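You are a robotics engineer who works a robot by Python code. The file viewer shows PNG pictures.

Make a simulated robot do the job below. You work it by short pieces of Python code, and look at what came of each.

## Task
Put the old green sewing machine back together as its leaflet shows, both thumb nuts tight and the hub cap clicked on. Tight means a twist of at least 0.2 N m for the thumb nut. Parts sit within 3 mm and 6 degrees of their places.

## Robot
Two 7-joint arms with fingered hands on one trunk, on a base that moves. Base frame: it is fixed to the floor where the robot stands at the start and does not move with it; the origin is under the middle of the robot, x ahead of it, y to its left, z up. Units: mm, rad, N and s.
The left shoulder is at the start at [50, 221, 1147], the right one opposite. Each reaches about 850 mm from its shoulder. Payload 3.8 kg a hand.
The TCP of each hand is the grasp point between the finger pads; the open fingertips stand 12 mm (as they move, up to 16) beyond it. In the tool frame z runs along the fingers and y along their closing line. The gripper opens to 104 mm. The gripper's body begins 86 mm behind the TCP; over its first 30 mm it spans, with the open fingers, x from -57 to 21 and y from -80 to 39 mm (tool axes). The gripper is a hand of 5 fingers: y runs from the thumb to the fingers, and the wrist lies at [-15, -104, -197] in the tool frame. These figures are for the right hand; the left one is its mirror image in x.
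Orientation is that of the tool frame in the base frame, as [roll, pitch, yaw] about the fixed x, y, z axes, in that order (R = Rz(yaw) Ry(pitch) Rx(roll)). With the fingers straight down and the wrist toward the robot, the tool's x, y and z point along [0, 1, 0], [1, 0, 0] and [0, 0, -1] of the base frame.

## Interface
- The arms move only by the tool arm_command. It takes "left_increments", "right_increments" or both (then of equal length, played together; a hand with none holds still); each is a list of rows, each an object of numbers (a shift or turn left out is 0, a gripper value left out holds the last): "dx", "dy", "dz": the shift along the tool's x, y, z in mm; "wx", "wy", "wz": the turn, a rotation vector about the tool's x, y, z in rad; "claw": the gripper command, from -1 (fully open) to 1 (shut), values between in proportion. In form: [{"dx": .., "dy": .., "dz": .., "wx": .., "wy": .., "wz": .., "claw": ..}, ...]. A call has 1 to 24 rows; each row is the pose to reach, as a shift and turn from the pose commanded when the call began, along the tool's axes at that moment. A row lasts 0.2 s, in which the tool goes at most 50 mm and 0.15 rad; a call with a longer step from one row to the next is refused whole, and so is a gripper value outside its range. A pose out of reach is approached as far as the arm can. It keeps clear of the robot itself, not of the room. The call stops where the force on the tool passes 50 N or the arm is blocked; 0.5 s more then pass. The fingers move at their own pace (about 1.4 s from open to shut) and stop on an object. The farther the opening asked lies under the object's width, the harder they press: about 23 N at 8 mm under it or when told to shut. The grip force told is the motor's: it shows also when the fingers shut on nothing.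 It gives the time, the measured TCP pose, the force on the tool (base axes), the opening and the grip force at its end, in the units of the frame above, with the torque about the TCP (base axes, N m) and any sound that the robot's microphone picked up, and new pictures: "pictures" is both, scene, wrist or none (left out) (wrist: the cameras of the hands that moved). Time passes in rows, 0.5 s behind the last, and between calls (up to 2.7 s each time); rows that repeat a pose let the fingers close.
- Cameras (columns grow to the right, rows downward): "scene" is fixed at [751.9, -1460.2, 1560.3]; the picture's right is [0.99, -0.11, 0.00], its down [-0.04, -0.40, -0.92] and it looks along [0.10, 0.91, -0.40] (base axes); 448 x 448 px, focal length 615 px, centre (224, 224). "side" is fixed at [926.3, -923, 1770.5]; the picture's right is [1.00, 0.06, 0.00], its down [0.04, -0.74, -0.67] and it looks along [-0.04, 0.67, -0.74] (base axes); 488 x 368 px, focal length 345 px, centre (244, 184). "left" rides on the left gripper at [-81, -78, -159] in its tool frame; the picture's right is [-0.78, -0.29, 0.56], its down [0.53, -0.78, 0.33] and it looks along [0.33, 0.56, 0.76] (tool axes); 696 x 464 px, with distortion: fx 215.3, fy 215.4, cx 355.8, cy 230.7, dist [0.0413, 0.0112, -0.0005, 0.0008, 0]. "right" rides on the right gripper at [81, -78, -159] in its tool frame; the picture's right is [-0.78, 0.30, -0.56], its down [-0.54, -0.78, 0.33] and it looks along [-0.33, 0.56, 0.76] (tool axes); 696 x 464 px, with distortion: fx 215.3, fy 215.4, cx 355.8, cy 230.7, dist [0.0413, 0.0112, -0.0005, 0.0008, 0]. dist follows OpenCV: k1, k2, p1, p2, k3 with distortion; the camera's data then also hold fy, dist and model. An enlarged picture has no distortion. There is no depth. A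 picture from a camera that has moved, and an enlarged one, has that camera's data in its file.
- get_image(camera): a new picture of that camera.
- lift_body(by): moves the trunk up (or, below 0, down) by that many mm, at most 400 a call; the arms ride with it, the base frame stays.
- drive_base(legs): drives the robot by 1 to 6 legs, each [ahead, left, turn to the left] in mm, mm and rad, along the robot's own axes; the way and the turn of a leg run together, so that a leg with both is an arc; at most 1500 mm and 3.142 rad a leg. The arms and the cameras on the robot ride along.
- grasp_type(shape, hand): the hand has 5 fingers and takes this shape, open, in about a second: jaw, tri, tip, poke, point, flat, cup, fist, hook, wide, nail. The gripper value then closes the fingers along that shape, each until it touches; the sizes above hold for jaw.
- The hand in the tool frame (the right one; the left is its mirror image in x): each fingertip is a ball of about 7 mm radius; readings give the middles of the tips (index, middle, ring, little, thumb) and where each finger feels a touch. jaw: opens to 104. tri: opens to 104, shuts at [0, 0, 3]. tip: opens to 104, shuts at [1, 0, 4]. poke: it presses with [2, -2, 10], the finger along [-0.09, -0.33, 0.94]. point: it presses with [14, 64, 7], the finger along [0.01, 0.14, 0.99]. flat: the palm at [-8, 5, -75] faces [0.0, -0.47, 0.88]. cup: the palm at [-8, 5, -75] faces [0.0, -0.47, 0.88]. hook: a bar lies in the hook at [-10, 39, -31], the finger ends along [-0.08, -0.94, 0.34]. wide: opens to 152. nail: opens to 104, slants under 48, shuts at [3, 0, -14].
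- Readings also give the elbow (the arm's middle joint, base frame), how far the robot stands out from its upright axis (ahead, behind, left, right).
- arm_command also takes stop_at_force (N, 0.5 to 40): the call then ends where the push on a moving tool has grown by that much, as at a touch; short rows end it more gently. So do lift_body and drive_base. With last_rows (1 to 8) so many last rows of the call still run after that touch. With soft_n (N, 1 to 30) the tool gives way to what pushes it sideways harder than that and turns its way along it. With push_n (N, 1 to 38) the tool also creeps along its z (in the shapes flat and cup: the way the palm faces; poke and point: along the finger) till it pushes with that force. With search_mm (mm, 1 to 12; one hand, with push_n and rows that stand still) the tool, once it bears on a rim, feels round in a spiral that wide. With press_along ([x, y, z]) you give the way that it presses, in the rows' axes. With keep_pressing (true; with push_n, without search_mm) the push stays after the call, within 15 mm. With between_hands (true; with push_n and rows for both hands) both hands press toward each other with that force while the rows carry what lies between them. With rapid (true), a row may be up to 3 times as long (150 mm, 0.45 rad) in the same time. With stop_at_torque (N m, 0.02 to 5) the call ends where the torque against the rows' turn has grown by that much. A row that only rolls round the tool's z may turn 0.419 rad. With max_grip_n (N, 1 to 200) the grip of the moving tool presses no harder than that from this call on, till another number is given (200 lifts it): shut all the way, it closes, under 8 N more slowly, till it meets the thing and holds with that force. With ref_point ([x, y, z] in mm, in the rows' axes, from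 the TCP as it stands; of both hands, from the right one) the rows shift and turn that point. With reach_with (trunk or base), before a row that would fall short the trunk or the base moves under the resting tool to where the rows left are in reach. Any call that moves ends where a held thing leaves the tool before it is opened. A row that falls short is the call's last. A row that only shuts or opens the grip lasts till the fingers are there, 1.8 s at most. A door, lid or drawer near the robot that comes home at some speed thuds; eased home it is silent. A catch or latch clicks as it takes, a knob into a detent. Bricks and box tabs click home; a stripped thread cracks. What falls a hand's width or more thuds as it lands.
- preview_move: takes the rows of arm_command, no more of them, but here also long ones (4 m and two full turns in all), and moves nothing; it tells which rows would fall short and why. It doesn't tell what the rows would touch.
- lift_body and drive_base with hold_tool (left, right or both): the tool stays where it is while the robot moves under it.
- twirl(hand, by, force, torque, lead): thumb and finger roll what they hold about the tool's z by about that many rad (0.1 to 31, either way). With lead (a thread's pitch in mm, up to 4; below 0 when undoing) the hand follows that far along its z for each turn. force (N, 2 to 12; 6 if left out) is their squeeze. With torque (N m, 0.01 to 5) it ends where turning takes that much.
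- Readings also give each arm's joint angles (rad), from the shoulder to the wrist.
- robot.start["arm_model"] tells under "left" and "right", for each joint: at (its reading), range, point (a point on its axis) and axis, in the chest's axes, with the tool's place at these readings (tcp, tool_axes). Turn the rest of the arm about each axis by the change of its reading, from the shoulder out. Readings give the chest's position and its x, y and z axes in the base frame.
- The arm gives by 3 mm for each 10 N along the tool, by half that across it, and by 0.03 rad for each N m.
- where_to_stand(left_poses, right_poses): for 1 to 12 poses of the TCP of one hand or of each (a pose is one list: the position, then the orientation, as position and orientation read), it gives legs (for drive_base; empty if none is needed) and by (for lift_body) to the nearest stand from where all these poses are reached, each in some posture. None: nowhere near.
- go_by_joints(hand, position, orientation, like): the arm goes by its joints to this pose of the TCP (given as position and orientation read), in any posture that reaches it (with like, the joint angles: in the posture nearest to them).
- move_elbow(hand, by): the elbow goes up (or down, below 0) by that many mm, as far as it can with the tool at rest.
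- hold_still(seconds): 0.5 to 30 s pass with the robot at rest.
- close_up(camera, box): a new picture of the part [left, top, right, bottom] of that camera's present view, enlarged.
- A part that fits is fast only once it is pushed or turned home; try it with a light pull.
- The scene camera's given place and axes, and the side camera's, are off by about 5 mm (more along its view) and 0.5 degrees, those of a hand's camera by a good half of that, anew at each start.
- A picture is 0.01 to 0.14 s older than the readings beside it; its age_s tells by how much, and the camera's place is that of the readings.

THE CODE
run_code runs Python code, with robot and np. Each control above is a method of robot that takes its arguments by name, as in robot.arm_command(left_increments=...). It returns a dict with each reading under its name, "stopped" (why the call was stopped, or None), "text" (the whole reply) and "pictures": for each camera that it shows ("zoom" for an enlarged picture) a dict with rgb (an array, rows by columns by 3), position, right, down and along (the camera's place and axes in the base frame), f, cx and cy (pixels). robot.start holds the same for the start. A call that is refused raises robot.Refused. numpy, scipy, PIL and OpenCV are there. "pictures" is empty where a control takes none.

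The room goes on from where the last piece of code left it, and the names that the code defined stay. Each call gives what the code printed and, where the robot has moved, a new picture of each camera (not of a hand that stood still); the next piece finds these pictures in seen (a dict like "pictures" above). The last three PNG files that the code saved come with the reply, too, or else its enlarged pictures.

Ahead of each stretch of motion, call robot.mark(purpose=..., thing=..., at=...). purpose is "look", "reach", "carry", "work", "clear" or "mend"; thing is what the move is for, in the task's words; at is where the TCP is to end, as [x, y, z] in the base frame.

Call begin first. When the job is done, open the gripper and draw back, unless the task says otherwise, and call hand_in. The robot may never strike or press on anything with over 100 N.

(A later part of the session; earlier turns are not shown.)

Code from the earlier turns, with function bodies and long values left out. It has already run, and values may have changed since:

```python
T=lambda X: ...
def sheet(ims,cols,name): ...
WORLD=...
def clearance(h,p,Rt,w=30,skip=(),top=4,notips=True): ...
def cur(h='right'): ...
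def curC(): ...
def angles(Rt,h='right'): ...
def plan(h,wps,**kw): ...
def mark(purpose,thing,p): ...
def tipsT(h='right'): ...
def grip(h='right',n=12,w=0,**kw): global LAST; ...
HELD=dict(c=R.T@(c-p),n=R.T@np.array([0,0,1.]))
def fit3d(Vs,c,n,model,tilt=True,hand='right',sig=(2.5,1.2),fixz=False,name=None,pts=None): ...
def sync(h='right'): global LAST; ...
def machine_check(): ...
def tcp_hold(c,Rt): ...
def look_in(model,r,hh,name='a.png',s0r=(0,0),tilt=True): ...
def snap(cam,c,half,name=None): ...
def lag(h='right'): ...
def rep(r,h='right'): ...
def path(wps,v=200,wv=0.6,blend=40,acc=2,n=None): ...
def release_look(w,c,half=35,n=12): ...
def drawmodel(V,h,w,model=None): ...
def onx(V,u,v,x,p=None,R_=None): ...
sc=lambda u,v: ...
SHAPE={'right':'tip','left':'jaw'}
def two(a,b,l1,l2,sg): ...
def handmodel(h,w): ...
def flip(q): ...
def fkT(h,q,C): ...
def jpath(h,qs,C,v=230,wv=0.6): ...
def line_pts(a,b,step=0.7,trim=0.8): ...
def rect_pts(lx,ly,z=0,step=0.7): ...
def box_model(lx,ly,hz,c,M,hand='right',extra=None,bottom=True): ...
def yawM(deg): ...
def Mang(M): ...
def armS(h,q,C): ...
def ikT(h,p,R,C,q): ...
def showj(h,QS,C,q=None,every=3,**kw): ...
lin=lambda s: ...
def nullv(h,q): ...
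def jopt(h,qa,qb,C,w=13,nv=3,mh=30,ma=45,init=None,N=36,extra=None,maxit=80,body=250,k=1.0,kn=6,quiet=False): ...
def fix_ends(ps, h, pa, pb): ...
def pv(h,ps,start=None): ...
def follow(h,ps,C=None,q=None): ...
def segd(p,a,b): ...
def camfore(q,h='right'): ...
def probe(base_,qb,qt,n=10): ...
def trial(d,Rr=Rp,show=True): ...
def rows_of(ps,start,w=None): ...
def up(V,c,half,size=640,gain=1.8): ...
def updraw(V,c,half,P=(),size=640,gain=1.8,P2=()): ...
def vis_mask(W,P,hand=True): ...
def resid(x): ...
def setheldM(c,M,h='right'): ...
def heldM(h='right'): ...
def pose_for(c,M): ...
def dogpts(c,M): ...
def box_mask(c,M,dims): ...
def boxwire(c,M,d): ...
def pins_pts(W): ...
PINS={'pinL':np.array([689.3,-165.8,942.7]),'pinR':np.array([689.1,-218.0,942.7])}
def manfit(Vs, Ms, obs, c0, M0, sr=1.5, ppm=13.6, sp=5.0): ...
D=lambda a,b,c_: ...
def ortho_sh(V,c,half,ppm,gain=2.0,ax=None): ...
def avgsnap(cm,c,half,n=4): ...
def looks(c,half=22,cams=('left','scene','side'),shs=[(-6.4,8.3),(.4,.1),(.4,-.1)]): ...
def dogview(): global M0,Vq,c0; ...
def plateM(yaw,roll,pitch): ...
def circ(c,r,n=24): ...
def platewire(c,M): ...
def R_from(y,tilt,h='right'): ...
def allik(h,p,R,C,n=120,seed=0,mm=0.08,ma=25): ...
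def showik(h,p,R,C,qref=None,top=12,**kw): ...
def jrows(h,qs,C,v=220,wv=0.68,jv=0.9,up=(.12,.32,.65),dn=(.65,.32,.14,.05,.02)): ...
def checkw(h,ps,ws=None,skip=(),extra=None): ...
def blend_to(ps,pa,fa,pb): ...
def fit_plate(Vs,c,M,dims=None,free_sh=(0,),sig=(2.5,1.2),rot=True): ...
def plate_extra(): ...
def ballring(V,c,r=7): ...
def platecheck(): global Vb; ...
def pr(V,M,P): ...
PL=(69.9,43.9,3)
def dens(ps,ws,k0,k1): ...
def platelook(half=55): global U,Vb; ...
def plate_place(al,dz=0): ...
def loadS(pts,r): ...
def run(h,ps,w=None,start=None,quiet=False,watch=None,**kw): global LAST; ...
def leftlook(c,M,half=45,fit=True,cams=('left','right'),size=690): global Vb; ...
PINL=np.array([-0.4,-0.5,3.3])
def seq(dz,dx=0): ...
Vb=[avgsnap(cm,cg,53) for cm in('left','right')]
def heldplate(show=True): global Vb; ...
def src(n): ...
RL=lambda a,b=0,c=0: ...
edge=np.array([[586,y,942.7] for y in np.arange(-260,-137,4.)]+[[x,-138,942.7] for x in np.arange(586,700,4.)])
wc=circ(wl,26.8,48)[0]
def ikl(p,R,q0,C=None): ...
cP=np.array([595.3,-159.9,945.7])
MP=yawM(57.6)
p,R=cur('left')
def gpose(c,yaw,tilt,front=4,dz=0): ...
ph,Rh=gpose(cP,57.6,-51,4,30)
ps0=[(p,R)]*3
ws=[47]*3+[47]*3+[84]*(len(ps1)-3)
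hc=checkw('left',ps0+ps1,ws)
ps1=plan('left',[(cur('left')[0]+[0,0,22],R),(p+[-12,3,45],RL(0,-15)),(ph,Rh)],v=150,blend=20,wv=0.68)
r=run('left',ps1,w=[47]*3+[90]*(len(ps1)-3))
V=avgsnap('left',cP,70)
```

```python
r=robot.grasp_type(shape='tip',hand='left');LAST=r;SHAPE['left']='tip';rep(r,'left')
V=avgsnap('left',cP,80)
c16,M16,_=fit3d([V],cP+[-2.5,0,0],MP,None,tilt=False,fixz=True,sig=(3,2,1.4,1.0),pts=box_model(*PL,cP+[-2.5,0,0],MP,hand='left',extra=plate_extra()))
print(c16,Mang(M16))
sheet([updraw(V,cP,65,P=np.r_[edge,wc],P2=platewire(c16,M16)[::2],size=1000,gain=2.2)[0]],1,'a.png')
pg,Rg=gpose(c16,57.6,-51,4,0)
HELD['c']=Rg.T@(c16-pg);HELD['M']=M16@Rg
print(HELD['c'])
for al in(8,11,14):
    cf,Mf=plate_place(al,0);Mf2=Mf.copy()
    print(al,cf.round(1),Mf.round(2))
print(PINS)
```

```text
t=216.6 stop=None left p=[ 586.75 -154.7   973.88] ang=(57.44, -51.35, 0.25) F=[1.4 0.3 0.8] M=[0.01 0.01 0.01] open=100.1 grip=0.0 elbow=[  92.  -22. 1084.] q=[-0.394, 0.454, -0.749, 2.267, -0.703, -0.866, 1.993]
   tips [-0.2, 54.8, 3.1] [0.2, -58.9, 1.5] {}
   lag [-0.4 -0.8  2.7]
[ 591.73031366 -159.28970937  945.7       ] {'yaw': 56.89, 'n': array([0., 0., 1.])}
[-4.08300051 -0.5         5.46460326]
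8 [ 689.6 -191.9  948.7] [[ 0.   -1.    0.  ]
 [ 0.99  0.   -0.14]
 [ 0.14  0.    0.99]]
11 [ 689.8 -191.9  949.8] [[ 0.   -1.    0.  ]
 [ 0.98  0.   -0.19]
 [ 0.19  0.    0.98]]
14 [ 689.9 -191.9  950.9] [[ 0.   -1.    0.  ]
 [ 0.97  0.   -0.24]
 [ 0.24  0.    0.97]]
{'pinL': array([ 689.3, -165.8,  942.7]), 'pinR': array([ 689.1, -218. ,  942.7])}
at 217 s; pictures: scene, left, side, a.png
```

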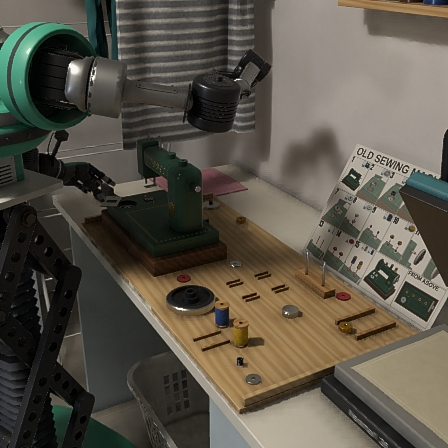

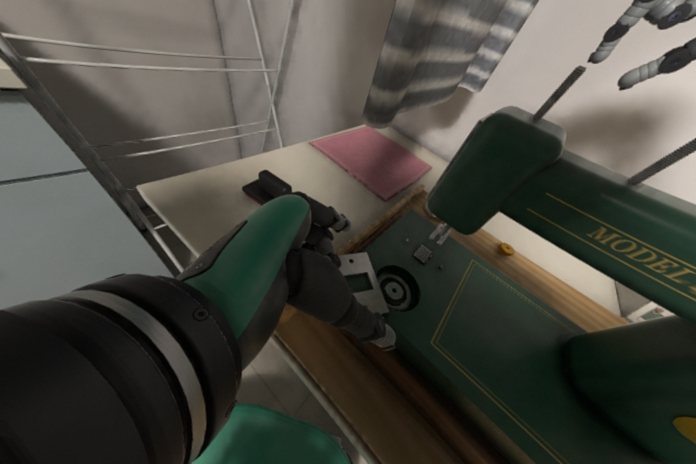

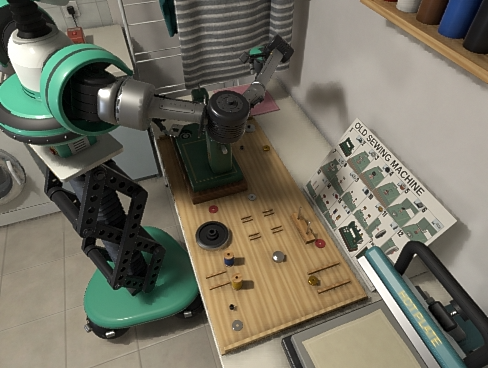

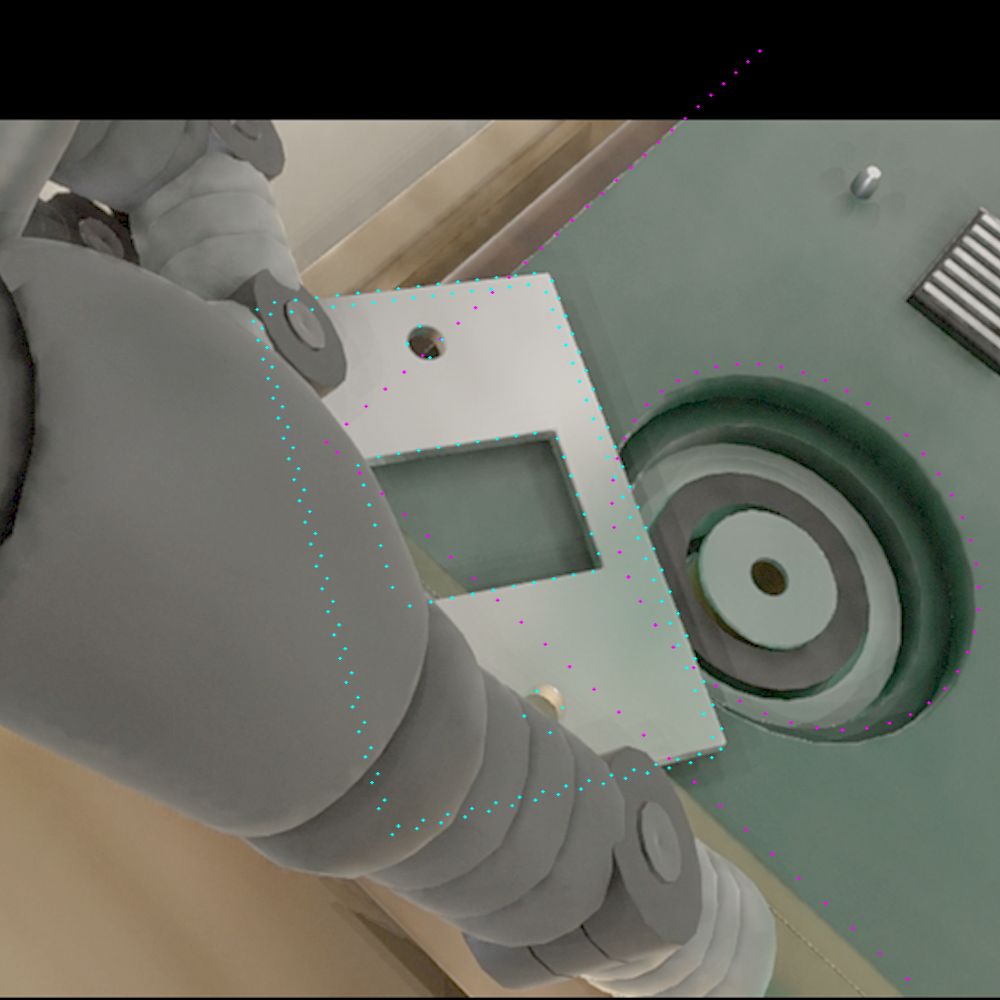

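```python
FL=np.diag([-1,-1,1.])
del WORLD['plate']
Cc=curC();qn=np.array(LAST['left_joint angles'])
for tilt in(-48,-51,-54,-57):
    pg,Rg=gpose(c16,56.9,tilt,4,0);HELD['c']=Rg.T@(c16-pg);HELD['M']=M16@Rg
    print('grip',tilt,clearance('left',pg,Rg,70,top=3))
    for al in(11,14):
        cf,Mf=plate_place(al,0);pf,Rf=pose_for(cf,FL@Mf)
        print('   ',al,np.round(angles(Rf,'left'),1),(pf+Rf@PINL).round(1),clearance('left',pf,Rf,68,top=4),clearance('left',pf+[0,0,8],Rf,80,top=2))
tilt=-54
pg,Rg=gpose(c16,56.9,tilt,4,0);HELD['c']=Rg.T@(c16-pg);HELD['M']=M16@Rg
cf,Mf=plate_place(14,0);pf,Rf=pose_for(cf,FL@Mf)
ps=plan('left',[(pg,Rg),(pg+[0,0,15],Rg),(pf+[-40,0,10],Rf),(pf+[0,0,6],Rf),(pf,Rf)],v=250,blend=3)
checkw('left',ps,[70]*len(ps))
```

```text
grip -48 [('tips/wood', 18.3), ('index/bed', 21.9), ('middle/bed', 23.3)]
    11 [ 90. -37.   0.] [ 685.6 -191.9  949.1] [('tips/pinR', 5.3), ('tips/pinL', 6.6), ('little/bed', 9.6), ('index/head', 10.7)] [('index/head', 9.2), ('thumb/head', 13.4)]
    14 [ 90. -34.   0.] [ 685.7 -191.9  950.4] [('tips/pinR', 5.6), ('tips/pinL', 6.8), ('index/head', 7.6), ('thumb/head', 10.9)] [('index/head', 6.9), ('index/face', 10.1)]
grip -51 [('tips/wood', 18.4), ('index/bed', 22.0), ('middle/bed', 22.9)]
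    11 [ 90. -40.   0.] [ 685.6 -191.9  949.1] [('tips/pinR', 5.3), ('little/bed', 6.3), ('tips/pinL', 6.6), ('index/bed', 12.4)] [('index/head', 11.6), ('tips/pinR', 13.4)]
    14 [ 90. -37.   0.] [ 685.7 -191.9  950.4] [('tips/pinR', 5.5), ('tips/pinL', 6.8), ('index/head', 10.4), ('little/bed', 10.9)] [('index/head', 9.1), ('index/face', 13.0)]
grip -54 [('tips/wood', 18.4), ('index/bed', 22.0), ('middle/bed', 22.4)]
    11 [ 90. -43.   0.] [ 685.6 -191.9  949.1] [('little/bed', 3.0), ('tips/pinR', 5.3), ('tips/pinL', 6.6), ('ring/bed', 10.7)] [('little/bed', 11.0), ('tips/pinR', 13.4)]
    14 [ 90. -40.   0.] [ 685.7 -191.9  950.4] [('tips/pinR', 5.5), ('tips/pinL', 6.8), ('little/bed', 7.6), ('index/head', 13.1)] [('index/head', 11.4), ('tips/pinR', 14.0)]
grip -57 [('tips/wood', 18.4), ('index/bed', 22.0), ('middle/bed', 22.0)]
    11 [ 90. -46.   0.] [ 685.6 -191.9  949.1] [('little/bed', -0.3), ('tips/pinR', 5.3), ('tips/pinL', 6.6), ('ring/bed', 8.1)] [('little/bed', 7.7), ('tips/pinR', 13.4)]
    14 [ 90. -43.   0.] [ 685.7 -191.9  950.4] [('little/bed', 4.3), ('tips/pinR', 5.5), ('tips/pinL', 6.7), ('ring/bed', 12.0)] [('little/bed', 12.3), ('index/head', 13.8)]
14 rows; hand [40, 27, 30, 27, 21, 19, 19, 17, 17, 15, 9, 7, 6, 6] ('tips/pinR', 6.5) arm (96, 'arm') ikerr 0.0 margin 0.11 end [-0.18 -0.29 -0.79  1.66 -1.17 -1.35  2.13]
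  steps 24 0.101 every row is in reach
at 217 s; pictures: scene, side
```

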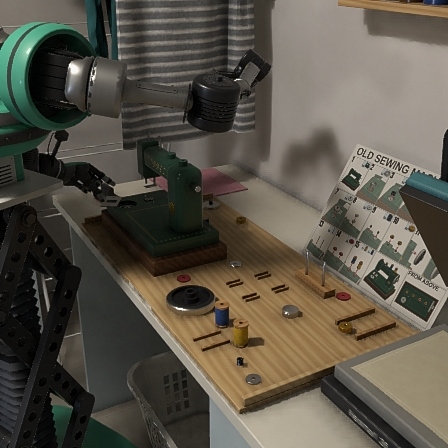

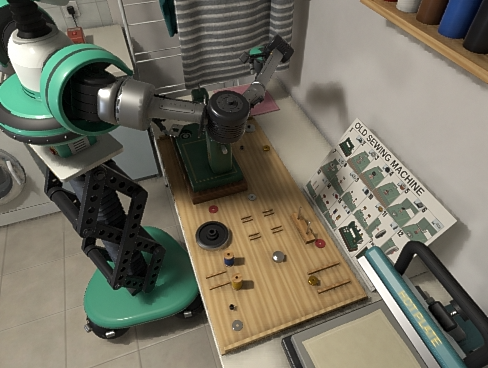

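```python
cG=c16+np.array([0.5,0,0])
pg,Rg=gpose(cG,56.9,-52,4,0)
ps=plan('left',[(pg,Rg)],v=60);print(len(ps))
mark('reach','needle plate',pg)
r=run('left',ps,w=84,stop_at_force=6)
c17,M17=leftlook(c16,M16,half=55,cams=('left',),size=1000)
```

```text
6
t=218.5 stop=None left p=[ 586.11 -155.16  945.22] ang=(56.99, -51.8, -0.21) F=[-0.   0.2  0.2] M=[ 0.01  0.02 -0.02] open=86.0 grip=1.7 elbow=[  94.  -22. 1088.] q=[-0.396, 0.457, -0.747, 2.182, -0.744, -0.787, 2.072]
   tips [0.5, 45.8, 6.7] [-0.1, -42.5, 3.5] {"left joints allow a turn about the tool's z of": [3.316, -0.873]}
   lag [ 0.2 -1.7  3.4]
[ 590.35 -158.83  945.7 ] {'yaw': 57.06, 'n': array([0., 0., 1.])} balls [array([46.5,  0.5, -5.2]), array([-41.7,   2.8,  -2.4])] None
at 219 s; pictures: scene, left, side, a.png
```

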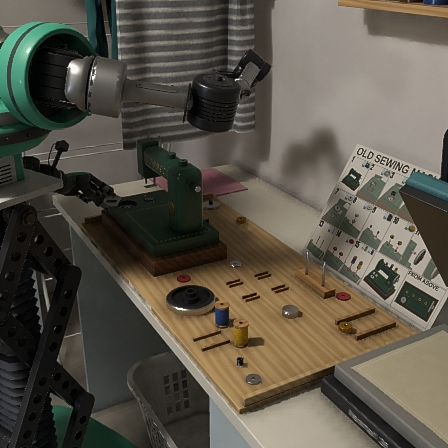

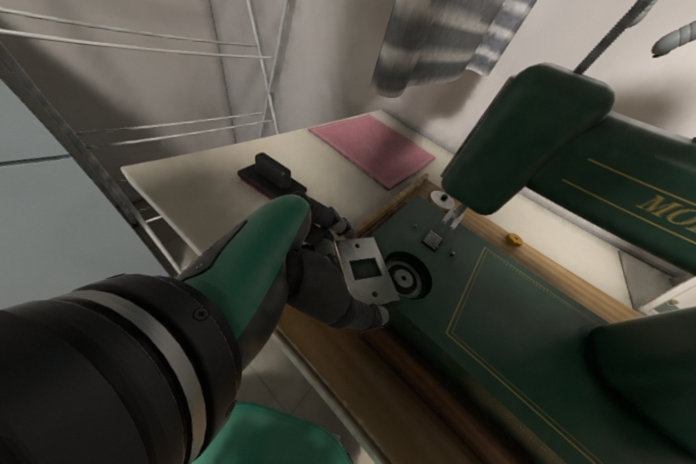

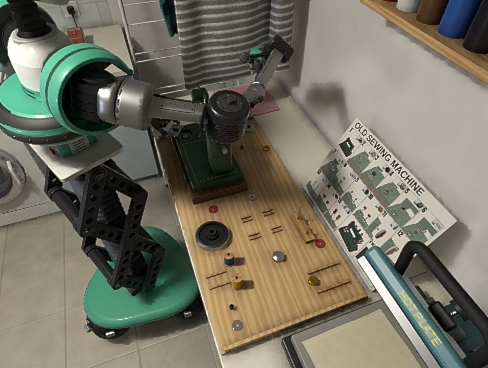

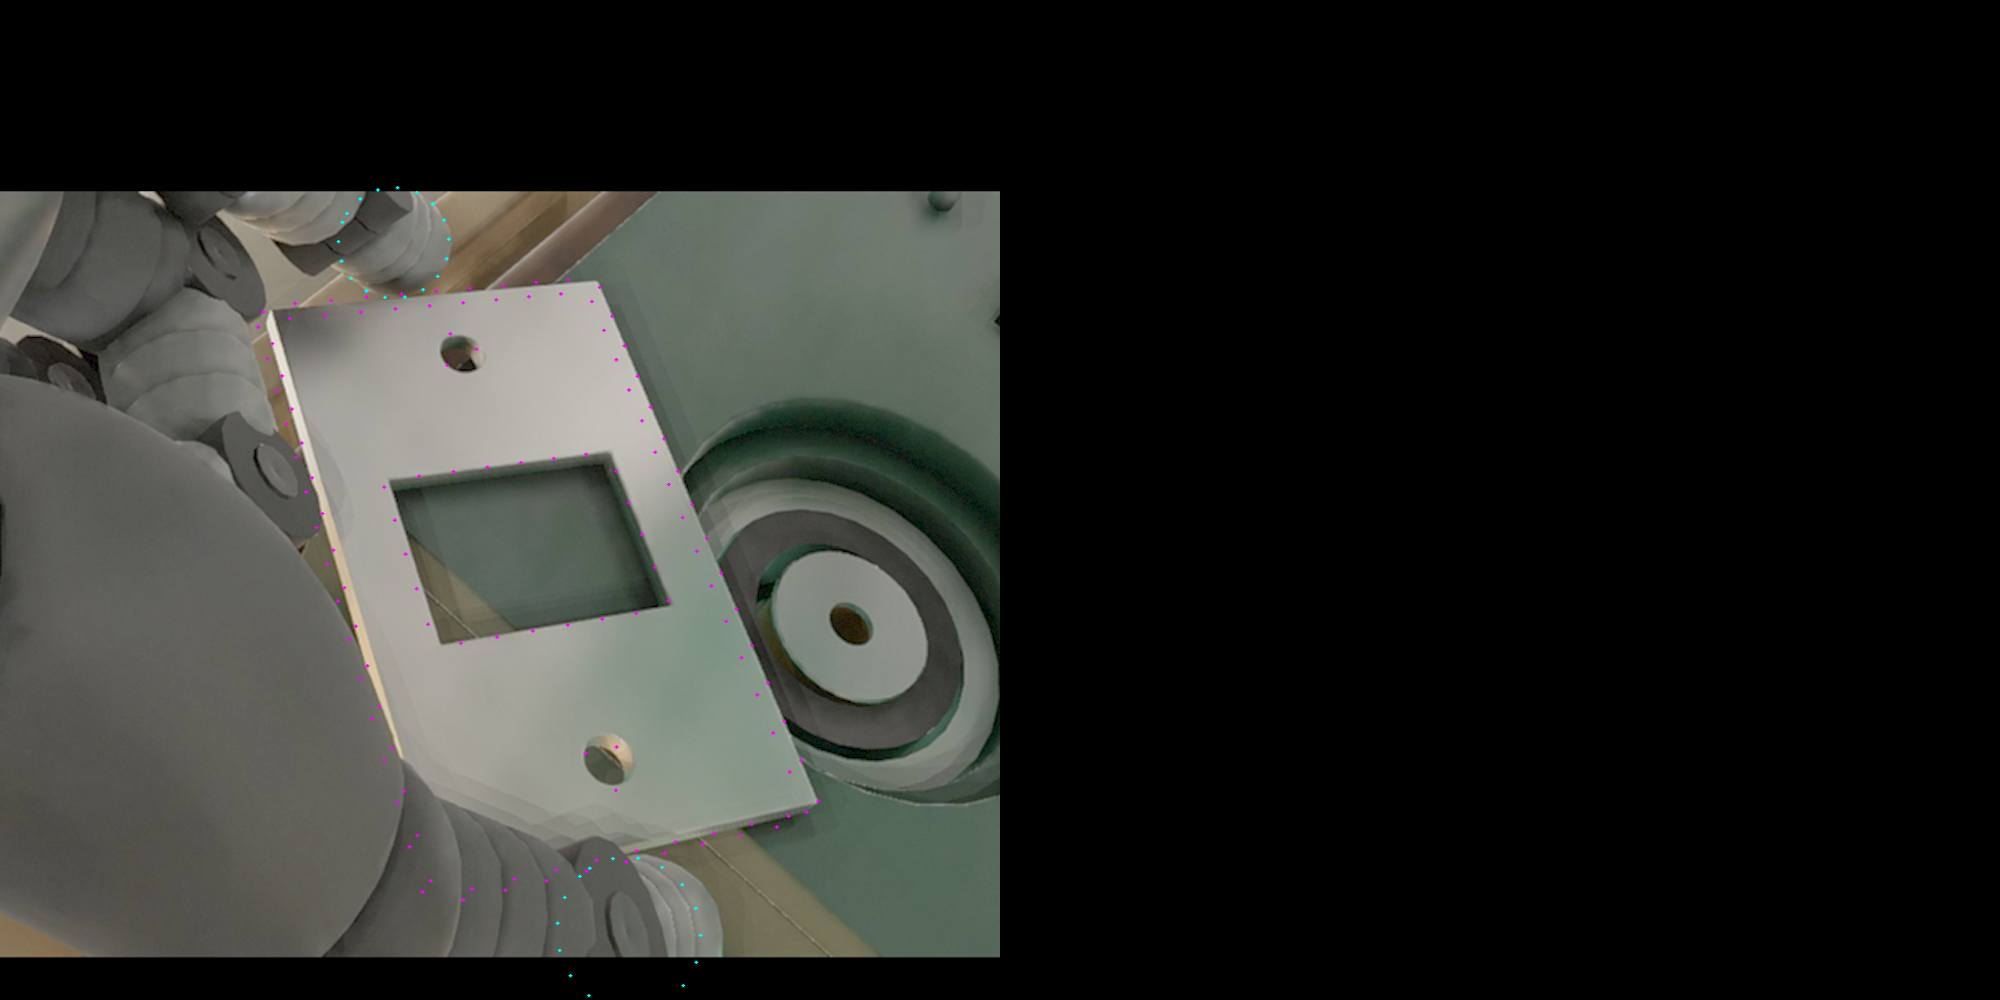

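```python
V17=Vb[0];im,Mm=updraw(V17,c17+[0,5,3],55,size=1000,gain=2.0)
obs=[(0,(34.95,-21.95,0),(598,281)),(0,(34.95,21.95,0),(272,311)),(0,(-34.95,-21.95,0),(818,801)),(0,(10.15,-14.15,0),(611,452)),(0,(10.15,14.15,0),(389,480)),(0,(-10.15,14.15,0),(441,644)),(0,(-10.15,-14.15,0),(672,604)),(0,(26.05,0,0),(462,353)),(0,(-26.05,0,0),(609,758))]
c18,M18=manfit([V17],[Mm],obs,c17,M17,sr=1.0,ppm=9.,sp=6)
print(c18,Mang(M18),[((t-c18)@M18.T).round(1) for t in tipsT('left')],T(V17['position']))
r=robot.get_image(camera='left');print({k:v for k,v in r.items() if k.startswith('left_')})
V=avgsnap('left',c18,75)
sheet([updraw(V,c18,62,P=platewire(c18,M18)[::2],P2=np.concatenate([ballring(V,t)[::2] for t in tipsT('left')]),size=1100,gain=2.2)[0]],1,'a.png')
```

```text
res [ 0.   0.  -0.1 -0.1  0.  -0.1 -0.1 -0.   0.   0.1  0.  -0.1 -0.   0.
  0.   0.1 -0.   0.1] sd [0.52 0.13 0.75]
[ 593.40645956 -158.57893639  942.02071543] {'yaw': 56.9, 'n': array([-0.002,  0.003,  1.   ])} [array([44.7,  3.1, -1.4]), array([-43.6,   5.1,   1.2])] [ 480.74764269 -181.35871649 1109.6       ]
{}
at 219 s; pictures: a.png
```

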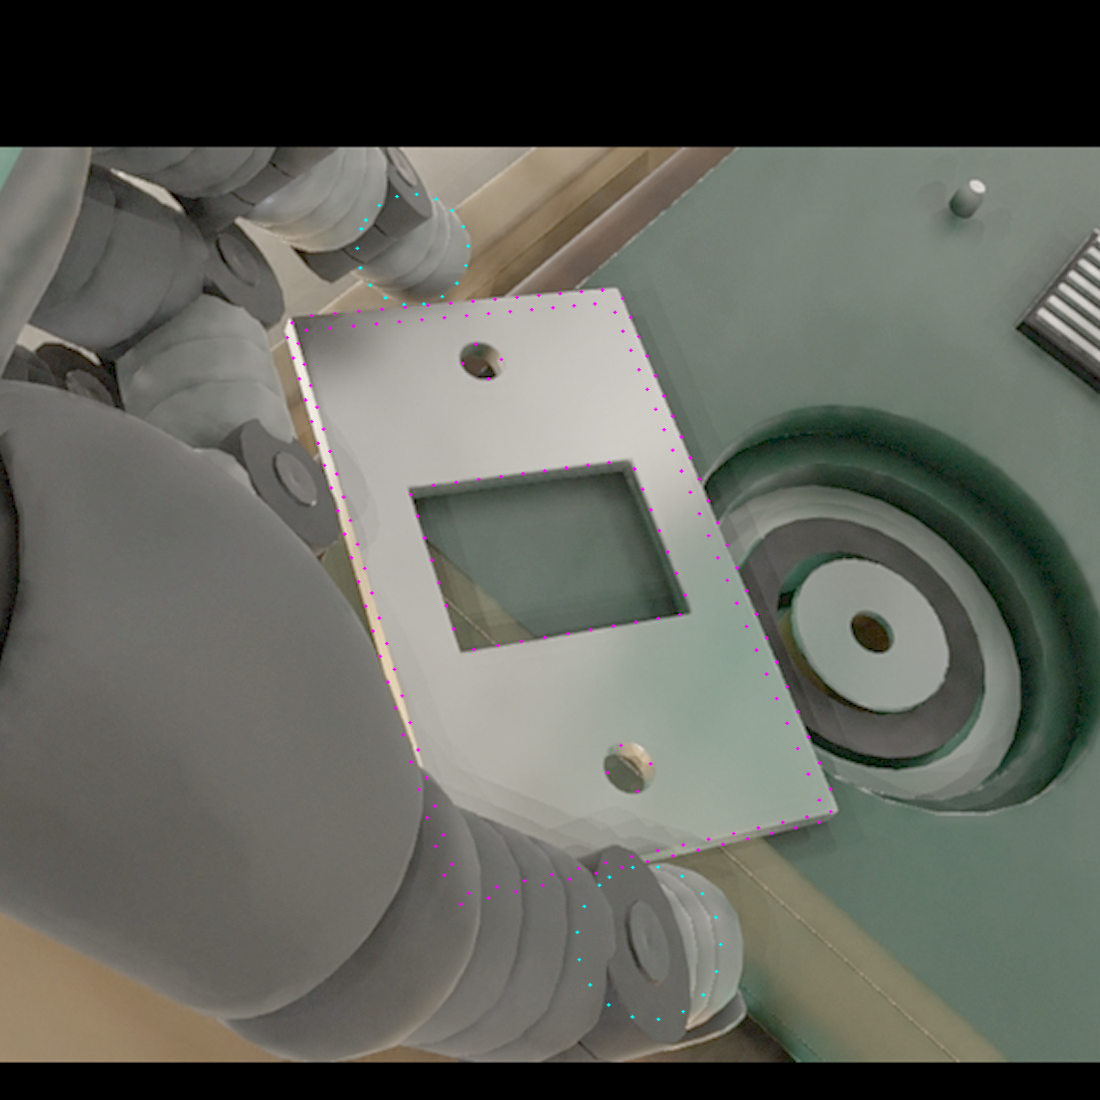

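```python
Vs=[avgsnap(cm,c18,50,n=6) for cm in('scene','side')]
cT=np.array([593.5,-158.8,945.7])
ims=[]
for V in Vs:
    ims.append(updraw(V,cT,48,size=800,gain=2.6)[0]);ims.append(updraw(V,cT,48,P=np.r_[platewire(cT,M18)[::3],wc],P2=np.concatenate([ballring(V,t)[::2] for t in tipsT('left')]),size=800,gain=2.6)[0])
sheet(ims,2,'a.png');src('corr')
```

```text
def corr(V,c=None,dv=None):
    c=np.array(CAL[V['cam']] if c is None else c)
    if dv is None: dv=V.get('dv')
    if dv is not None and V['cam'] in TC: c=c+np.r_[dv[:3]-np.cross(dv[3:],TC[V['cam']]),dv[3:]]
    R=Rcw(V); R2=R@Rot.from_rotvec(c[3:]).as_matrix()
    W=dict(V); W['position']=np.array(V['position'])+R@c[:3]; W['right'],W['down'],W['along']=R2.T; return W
at 219 s; pictures: a.png
```

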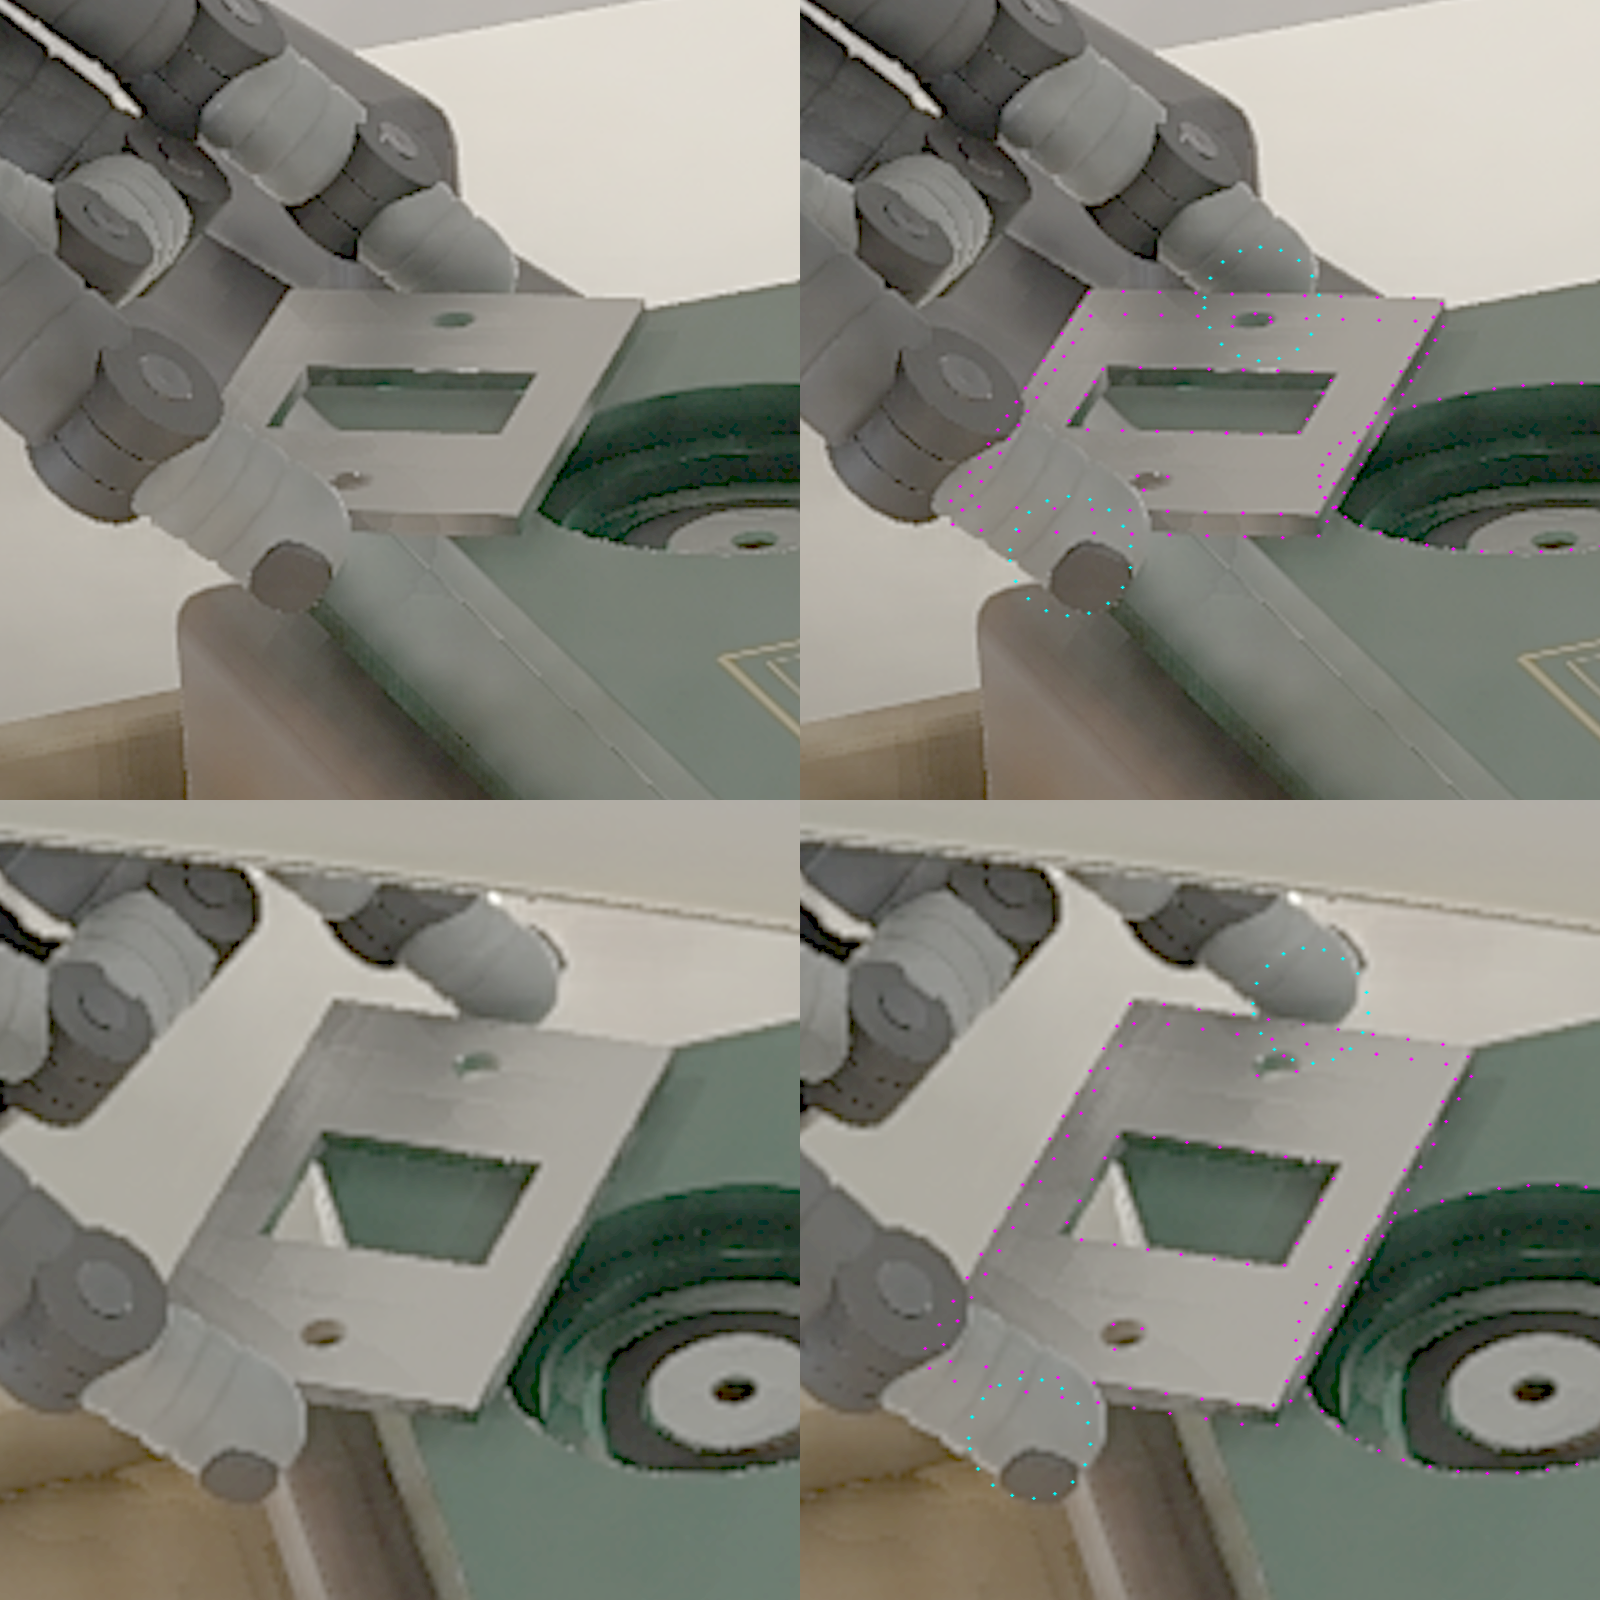

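```python
p,R=cur('left')
pt=p+np.array([0.2,0.3,-2.7])
mark('reach','needle plate',pt)
ps=[(pt,R)]*2
r=run('left',ps+[(pt,R)],w=[82,80,78])
r=grip('left',n=3,w=0,max_grip_n=8)
def look3(c,M,half=48,cams=('left','scene','side'),size=660,gain=2.4,P2=None):
    global Vb
    Vb=[avgsnap(cm,c,half+8,n=4) for cm in cams]
    out=[updraw(V,c,half,P=platewire(c,M)[::3],P2=np.concatenate([ballring(V,t)[::2] for t in tipsT('left')]) if P2 is None else P2,size=size,gain=gain) for V in Vb]
    sheet([o[0] for o in out],len(cams) if len(cams)<4 else 2,'a.png');return [o[1] for o in out]
Ms=look3(cT,M18)
```

```text
t=220.0 stop=None left p=[ 586.44 -155.09  943.97] ang=(56.89, -51.75, -0.2) F=[ 0.1 -0.1 -0.3] M=[ 0.   -0.02  0.03] open=79.6 grip=0.1 elbow=[  93.  -23. 1084.] q=[-0.396, 0.454, -0.745, 2.173, -0.75, -0.778, 2.077]
   tips [0.7, 44.9, 3.5] [0.6, -46.2, 2.7] {'left_mean force': [0.0, -0.05, 0.05], "left joints allow a turn about the tool's z of": [3.316, -0.873]}
   lag [-0.1 -1.2  1.8]
Traceback (most recent call last):
  File "code192", line 6, in <module>
    r=grip('left',n=3,w=0,max_grip_n=8)
  File "code26", line 5, in grip
    LAST=robot.arm_command(**{h+'_increments':[{'claw':claw_of(w)}]},max_grip_n=n,**kw);rep(LAST,h);return LAST
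TypeError: __main__.Robot.__getattr__.<locals>.call() got multiple values for keyword argument 'max_grip_n'
at 220 s; pictures: scene, left, side
```

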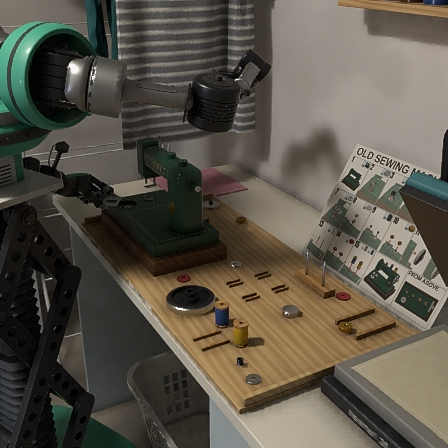

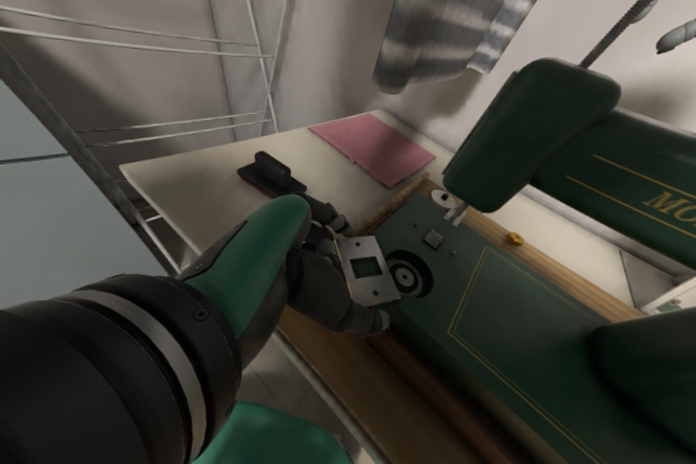

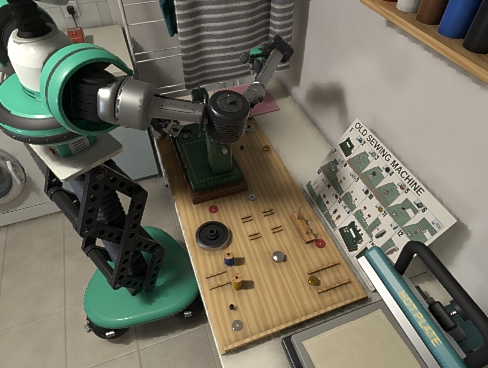

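```python
def look3(c,M,half=48,cams=('left','scene','side'),size=660,gain=2.4,P2=None):
    global Vb
    Vb=[avgsnap(cm,c,half+8,n=4) for cm in cams]
    out=[updraw(V,c,half,P=platewire(c,M)[::3],P2=np.concatenate([ballring(V,t)[::2] for t in tipsT('left')]) if P2 is None else P2,size=size,gain=gain) for V in Vb]
    sheet([o[0] for o in out],len(cams) if len(cams)<4 else 2,'a.png');return [o[1] for o in out]
Ms=look3(cT,M18,half=52)
print([((t-cT)@M18.T).round(1) for t in tipsT('left')]);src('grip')
```

```text
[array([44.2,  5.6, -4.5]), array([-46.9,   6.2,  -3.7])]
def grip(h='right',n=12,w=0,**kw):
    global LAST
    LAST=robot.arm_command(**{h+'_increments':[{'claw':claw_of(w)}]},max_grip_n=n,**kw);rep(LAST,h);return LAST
at 220 s; pictures: a.png
```

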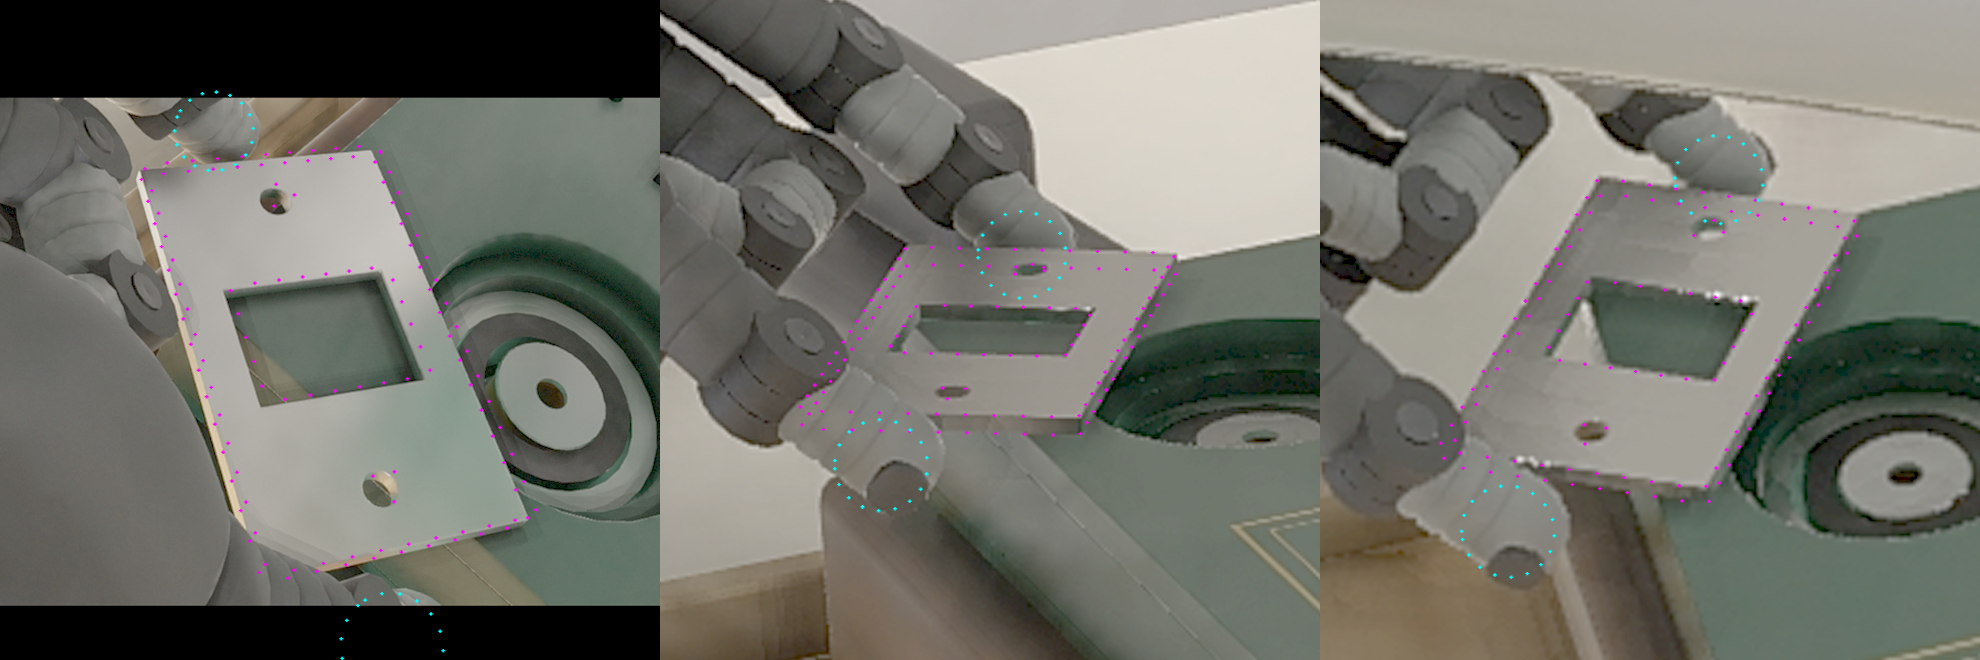

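```python
mark('reach','needle plate',cur('left')[0])
r=grip('left',n=8)
Ms=look3(cT,M18,half=52)
p,R=cur('left')
print([((t-cT)@M18.T).round(1) for t in tipsT('left')],[((p+R@np.array(t)-cT)@M18.T).round(1) for t in LAST.get('left_touch',[]) if t is not None])
```

```text
t=221.1 stop=None left p=[ 586.44 -155.05  943.87] ang=(56.89, -51.74, -0.19) F=[ 0.1 -0.5  0.2] M=[0.03 0.02 0.01] open=66.0 grip=7.9 elbow=[  93.  -23. 1084.] q=[-0.396, 0.454, -0.745, 2.173, -0.75, -0.778, 2.077]
   tips [0.4, 40.0, 4.9] [-0.1, -40.6, 2.5] {'left_mean force': [0.1, 0.13, 0.1], 'left_touch': [[0.0, 36.1, 3.6], None, None, None, [0.2, -34.8, 2.7]], "left joints allow a turn about the tool's z of": [3.316, -0.873]}
   lag [-0.  -1.4  2.2]
[array([39.3,  4.4, -5.3]), array([-41.3,   6. ,  -3.2])] [array([35.4,  5.1, -4.1]), array([-35.5,   6. ,  -3.6])]
at 221 s; pictures: scene, left, side, a.png
```

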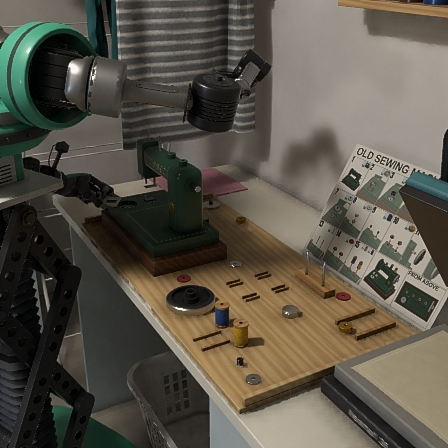

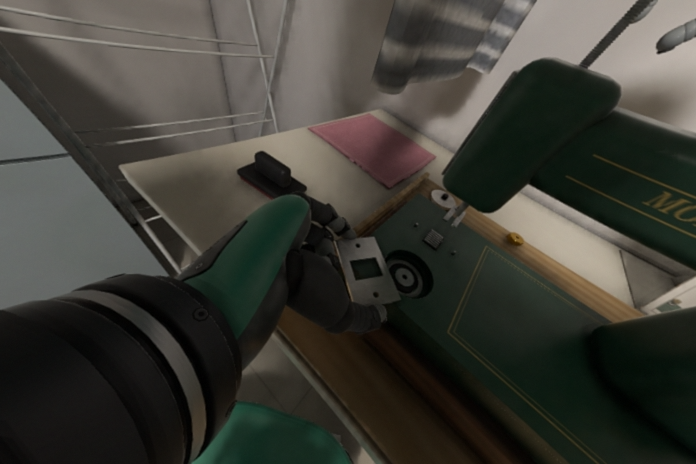

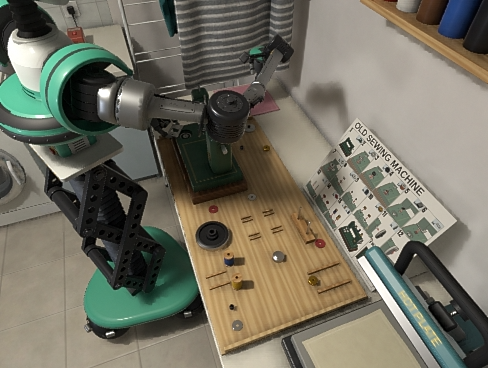

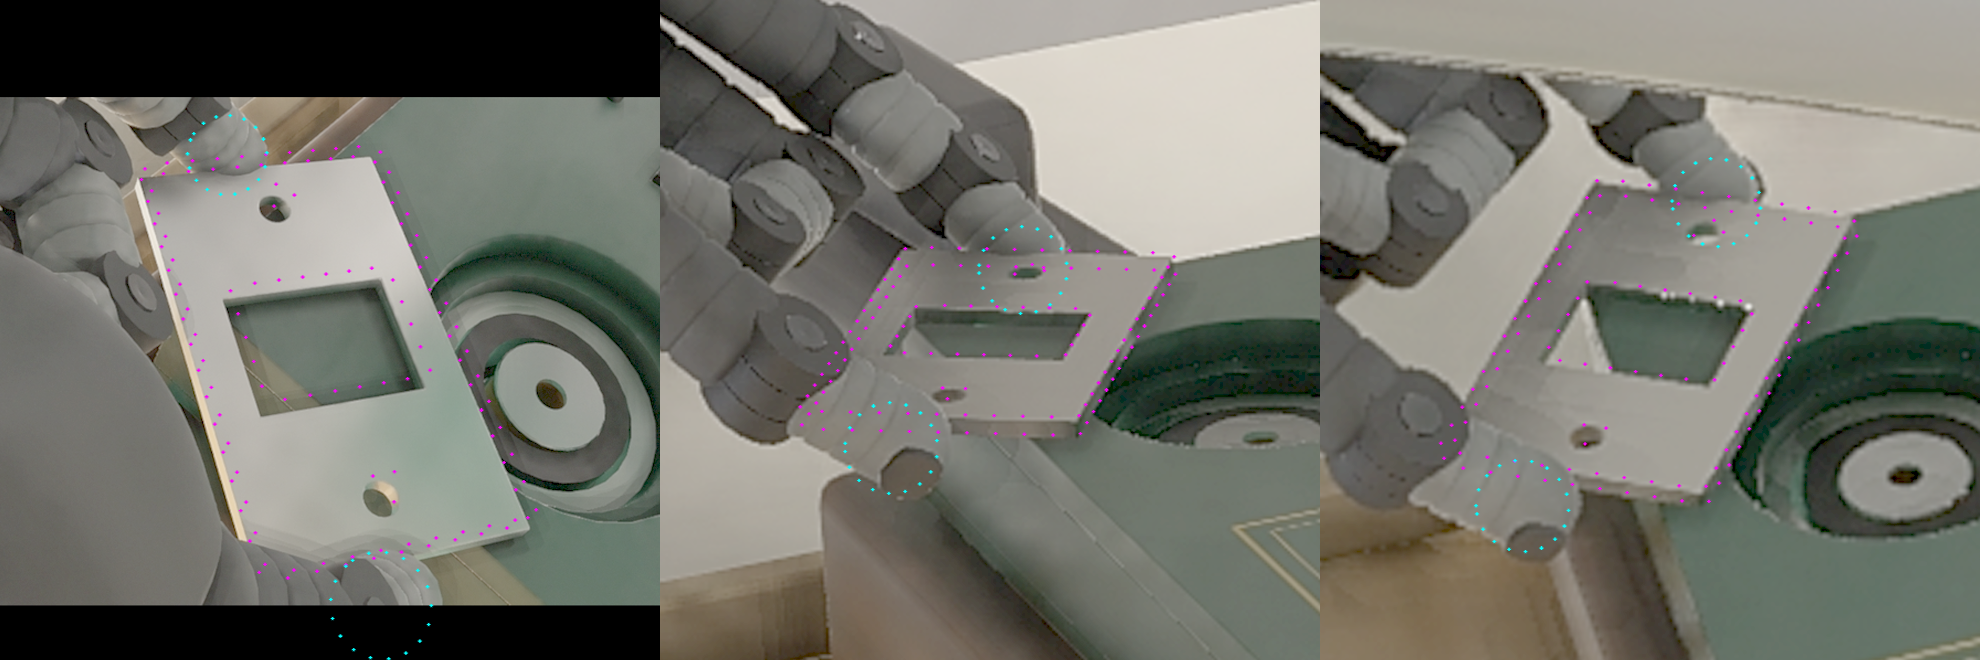

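```python
c0=c18+np.array([-0.7,-1.1,0])+np.array([0,0,1.0])
c19,M19,_=fit3d(Vb[:1],c0,M18,None,tilt=False,sig=(2.5,1.6,1.1),pts=box_model(*PL,c0,M18,hand='left',extra=plate_extra()))
print(c19,Mang(M19));p,R=cur('left')
print([((p+R@np.array(t)-c19)@M19.T).round(1) for t in LAST.get('left_touch',[]) if t is not None])
c19f,M19f,_=fit3d(Vb[1:],cT+[-0.7,-1.1,0],M18,None,tilt=False,fixz=True,sig=(2.5,1.6,1.1),pts=box_model(*PL,cT,M18,hand='left',extra=plate_extra()))
print(c19f,Mang(M19f))
sheet([updraw(Vb[0],c19,50,P=platewire(c19,M19)[::2],size=800,gain=2.2)[0],updraw(Vb[1],c19f,50,P=platewire(c19f,M19f)[::2],size=800,gain=2.2)[0]],2,'a.png')
setheldM(c19,M19,'left');print(HELD['c'])
cf,Mf=plate_place(14,11);pf,Rf=pose_for(cf,FL@Mf);print(pf,angles(Rf,'left'))
ex=loadS([[i*35,j*22,-1.5] for i in(-1,-.75,0,.75,1) for j in(-1,0,1)],1.5)
psD=plan('left',[(p+[0,0,16],R),(pf+[-48,3,6],Rf),(pf,Rf)],v=75,wv=0.42,blend=20)
hc=checkw('left',psD,extra=ex);print(hc)
```

```text
[ 592.24699329 -159.27309433  943.5106896 ] {'yaw': 56.91, 'n': array([-0.002,  0.003,  1.   ])}
[array([36.5,  4.3, -1.9]), array([-34.4,   5.2,  -1.4])]
[ 592.63370196 -159.89798964  945.7       ] {'yaw': 57.4, 'n': array([-0.002,  0.003,  1.   ])}
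[-4.15858516 -0.3588455   5.85131869]
[ 683.06260277 -191.53785208  964.03706403] (90.01, -37.55, -0.13)
15 rows; hand [2, 13, 14, 14, 14, 14, 15, 16, 16, 15, 8, 12, 11, 9, 9] ('load/bed', 2.8) arm (91, 'arm') ikerr 0.1 margin 0.11 end [-0.14 -0.29 -0.8   1.68 -1.13 -1.42  2.07]
  steps 15 0.083 every row is in reach
[('load/bed', 2.8), ('load/bed', 13.3), ('load/bed', 14.0), ('load/bed', 14.2), ('load/bed', 14.5), ('load/bed', 14.9), ('load/bed', 15.4), ('load/bed', 16.0), ('load/bed', 16.2), ('load/bed', 15.5), ('load/pinR', 8.3), ('load/bed', 12.1), ('load/pinL', 11.1), ('index/head', 9.7), ('index/head', 9.2)]
at 221 s; pictures: scene, side, a.png
```

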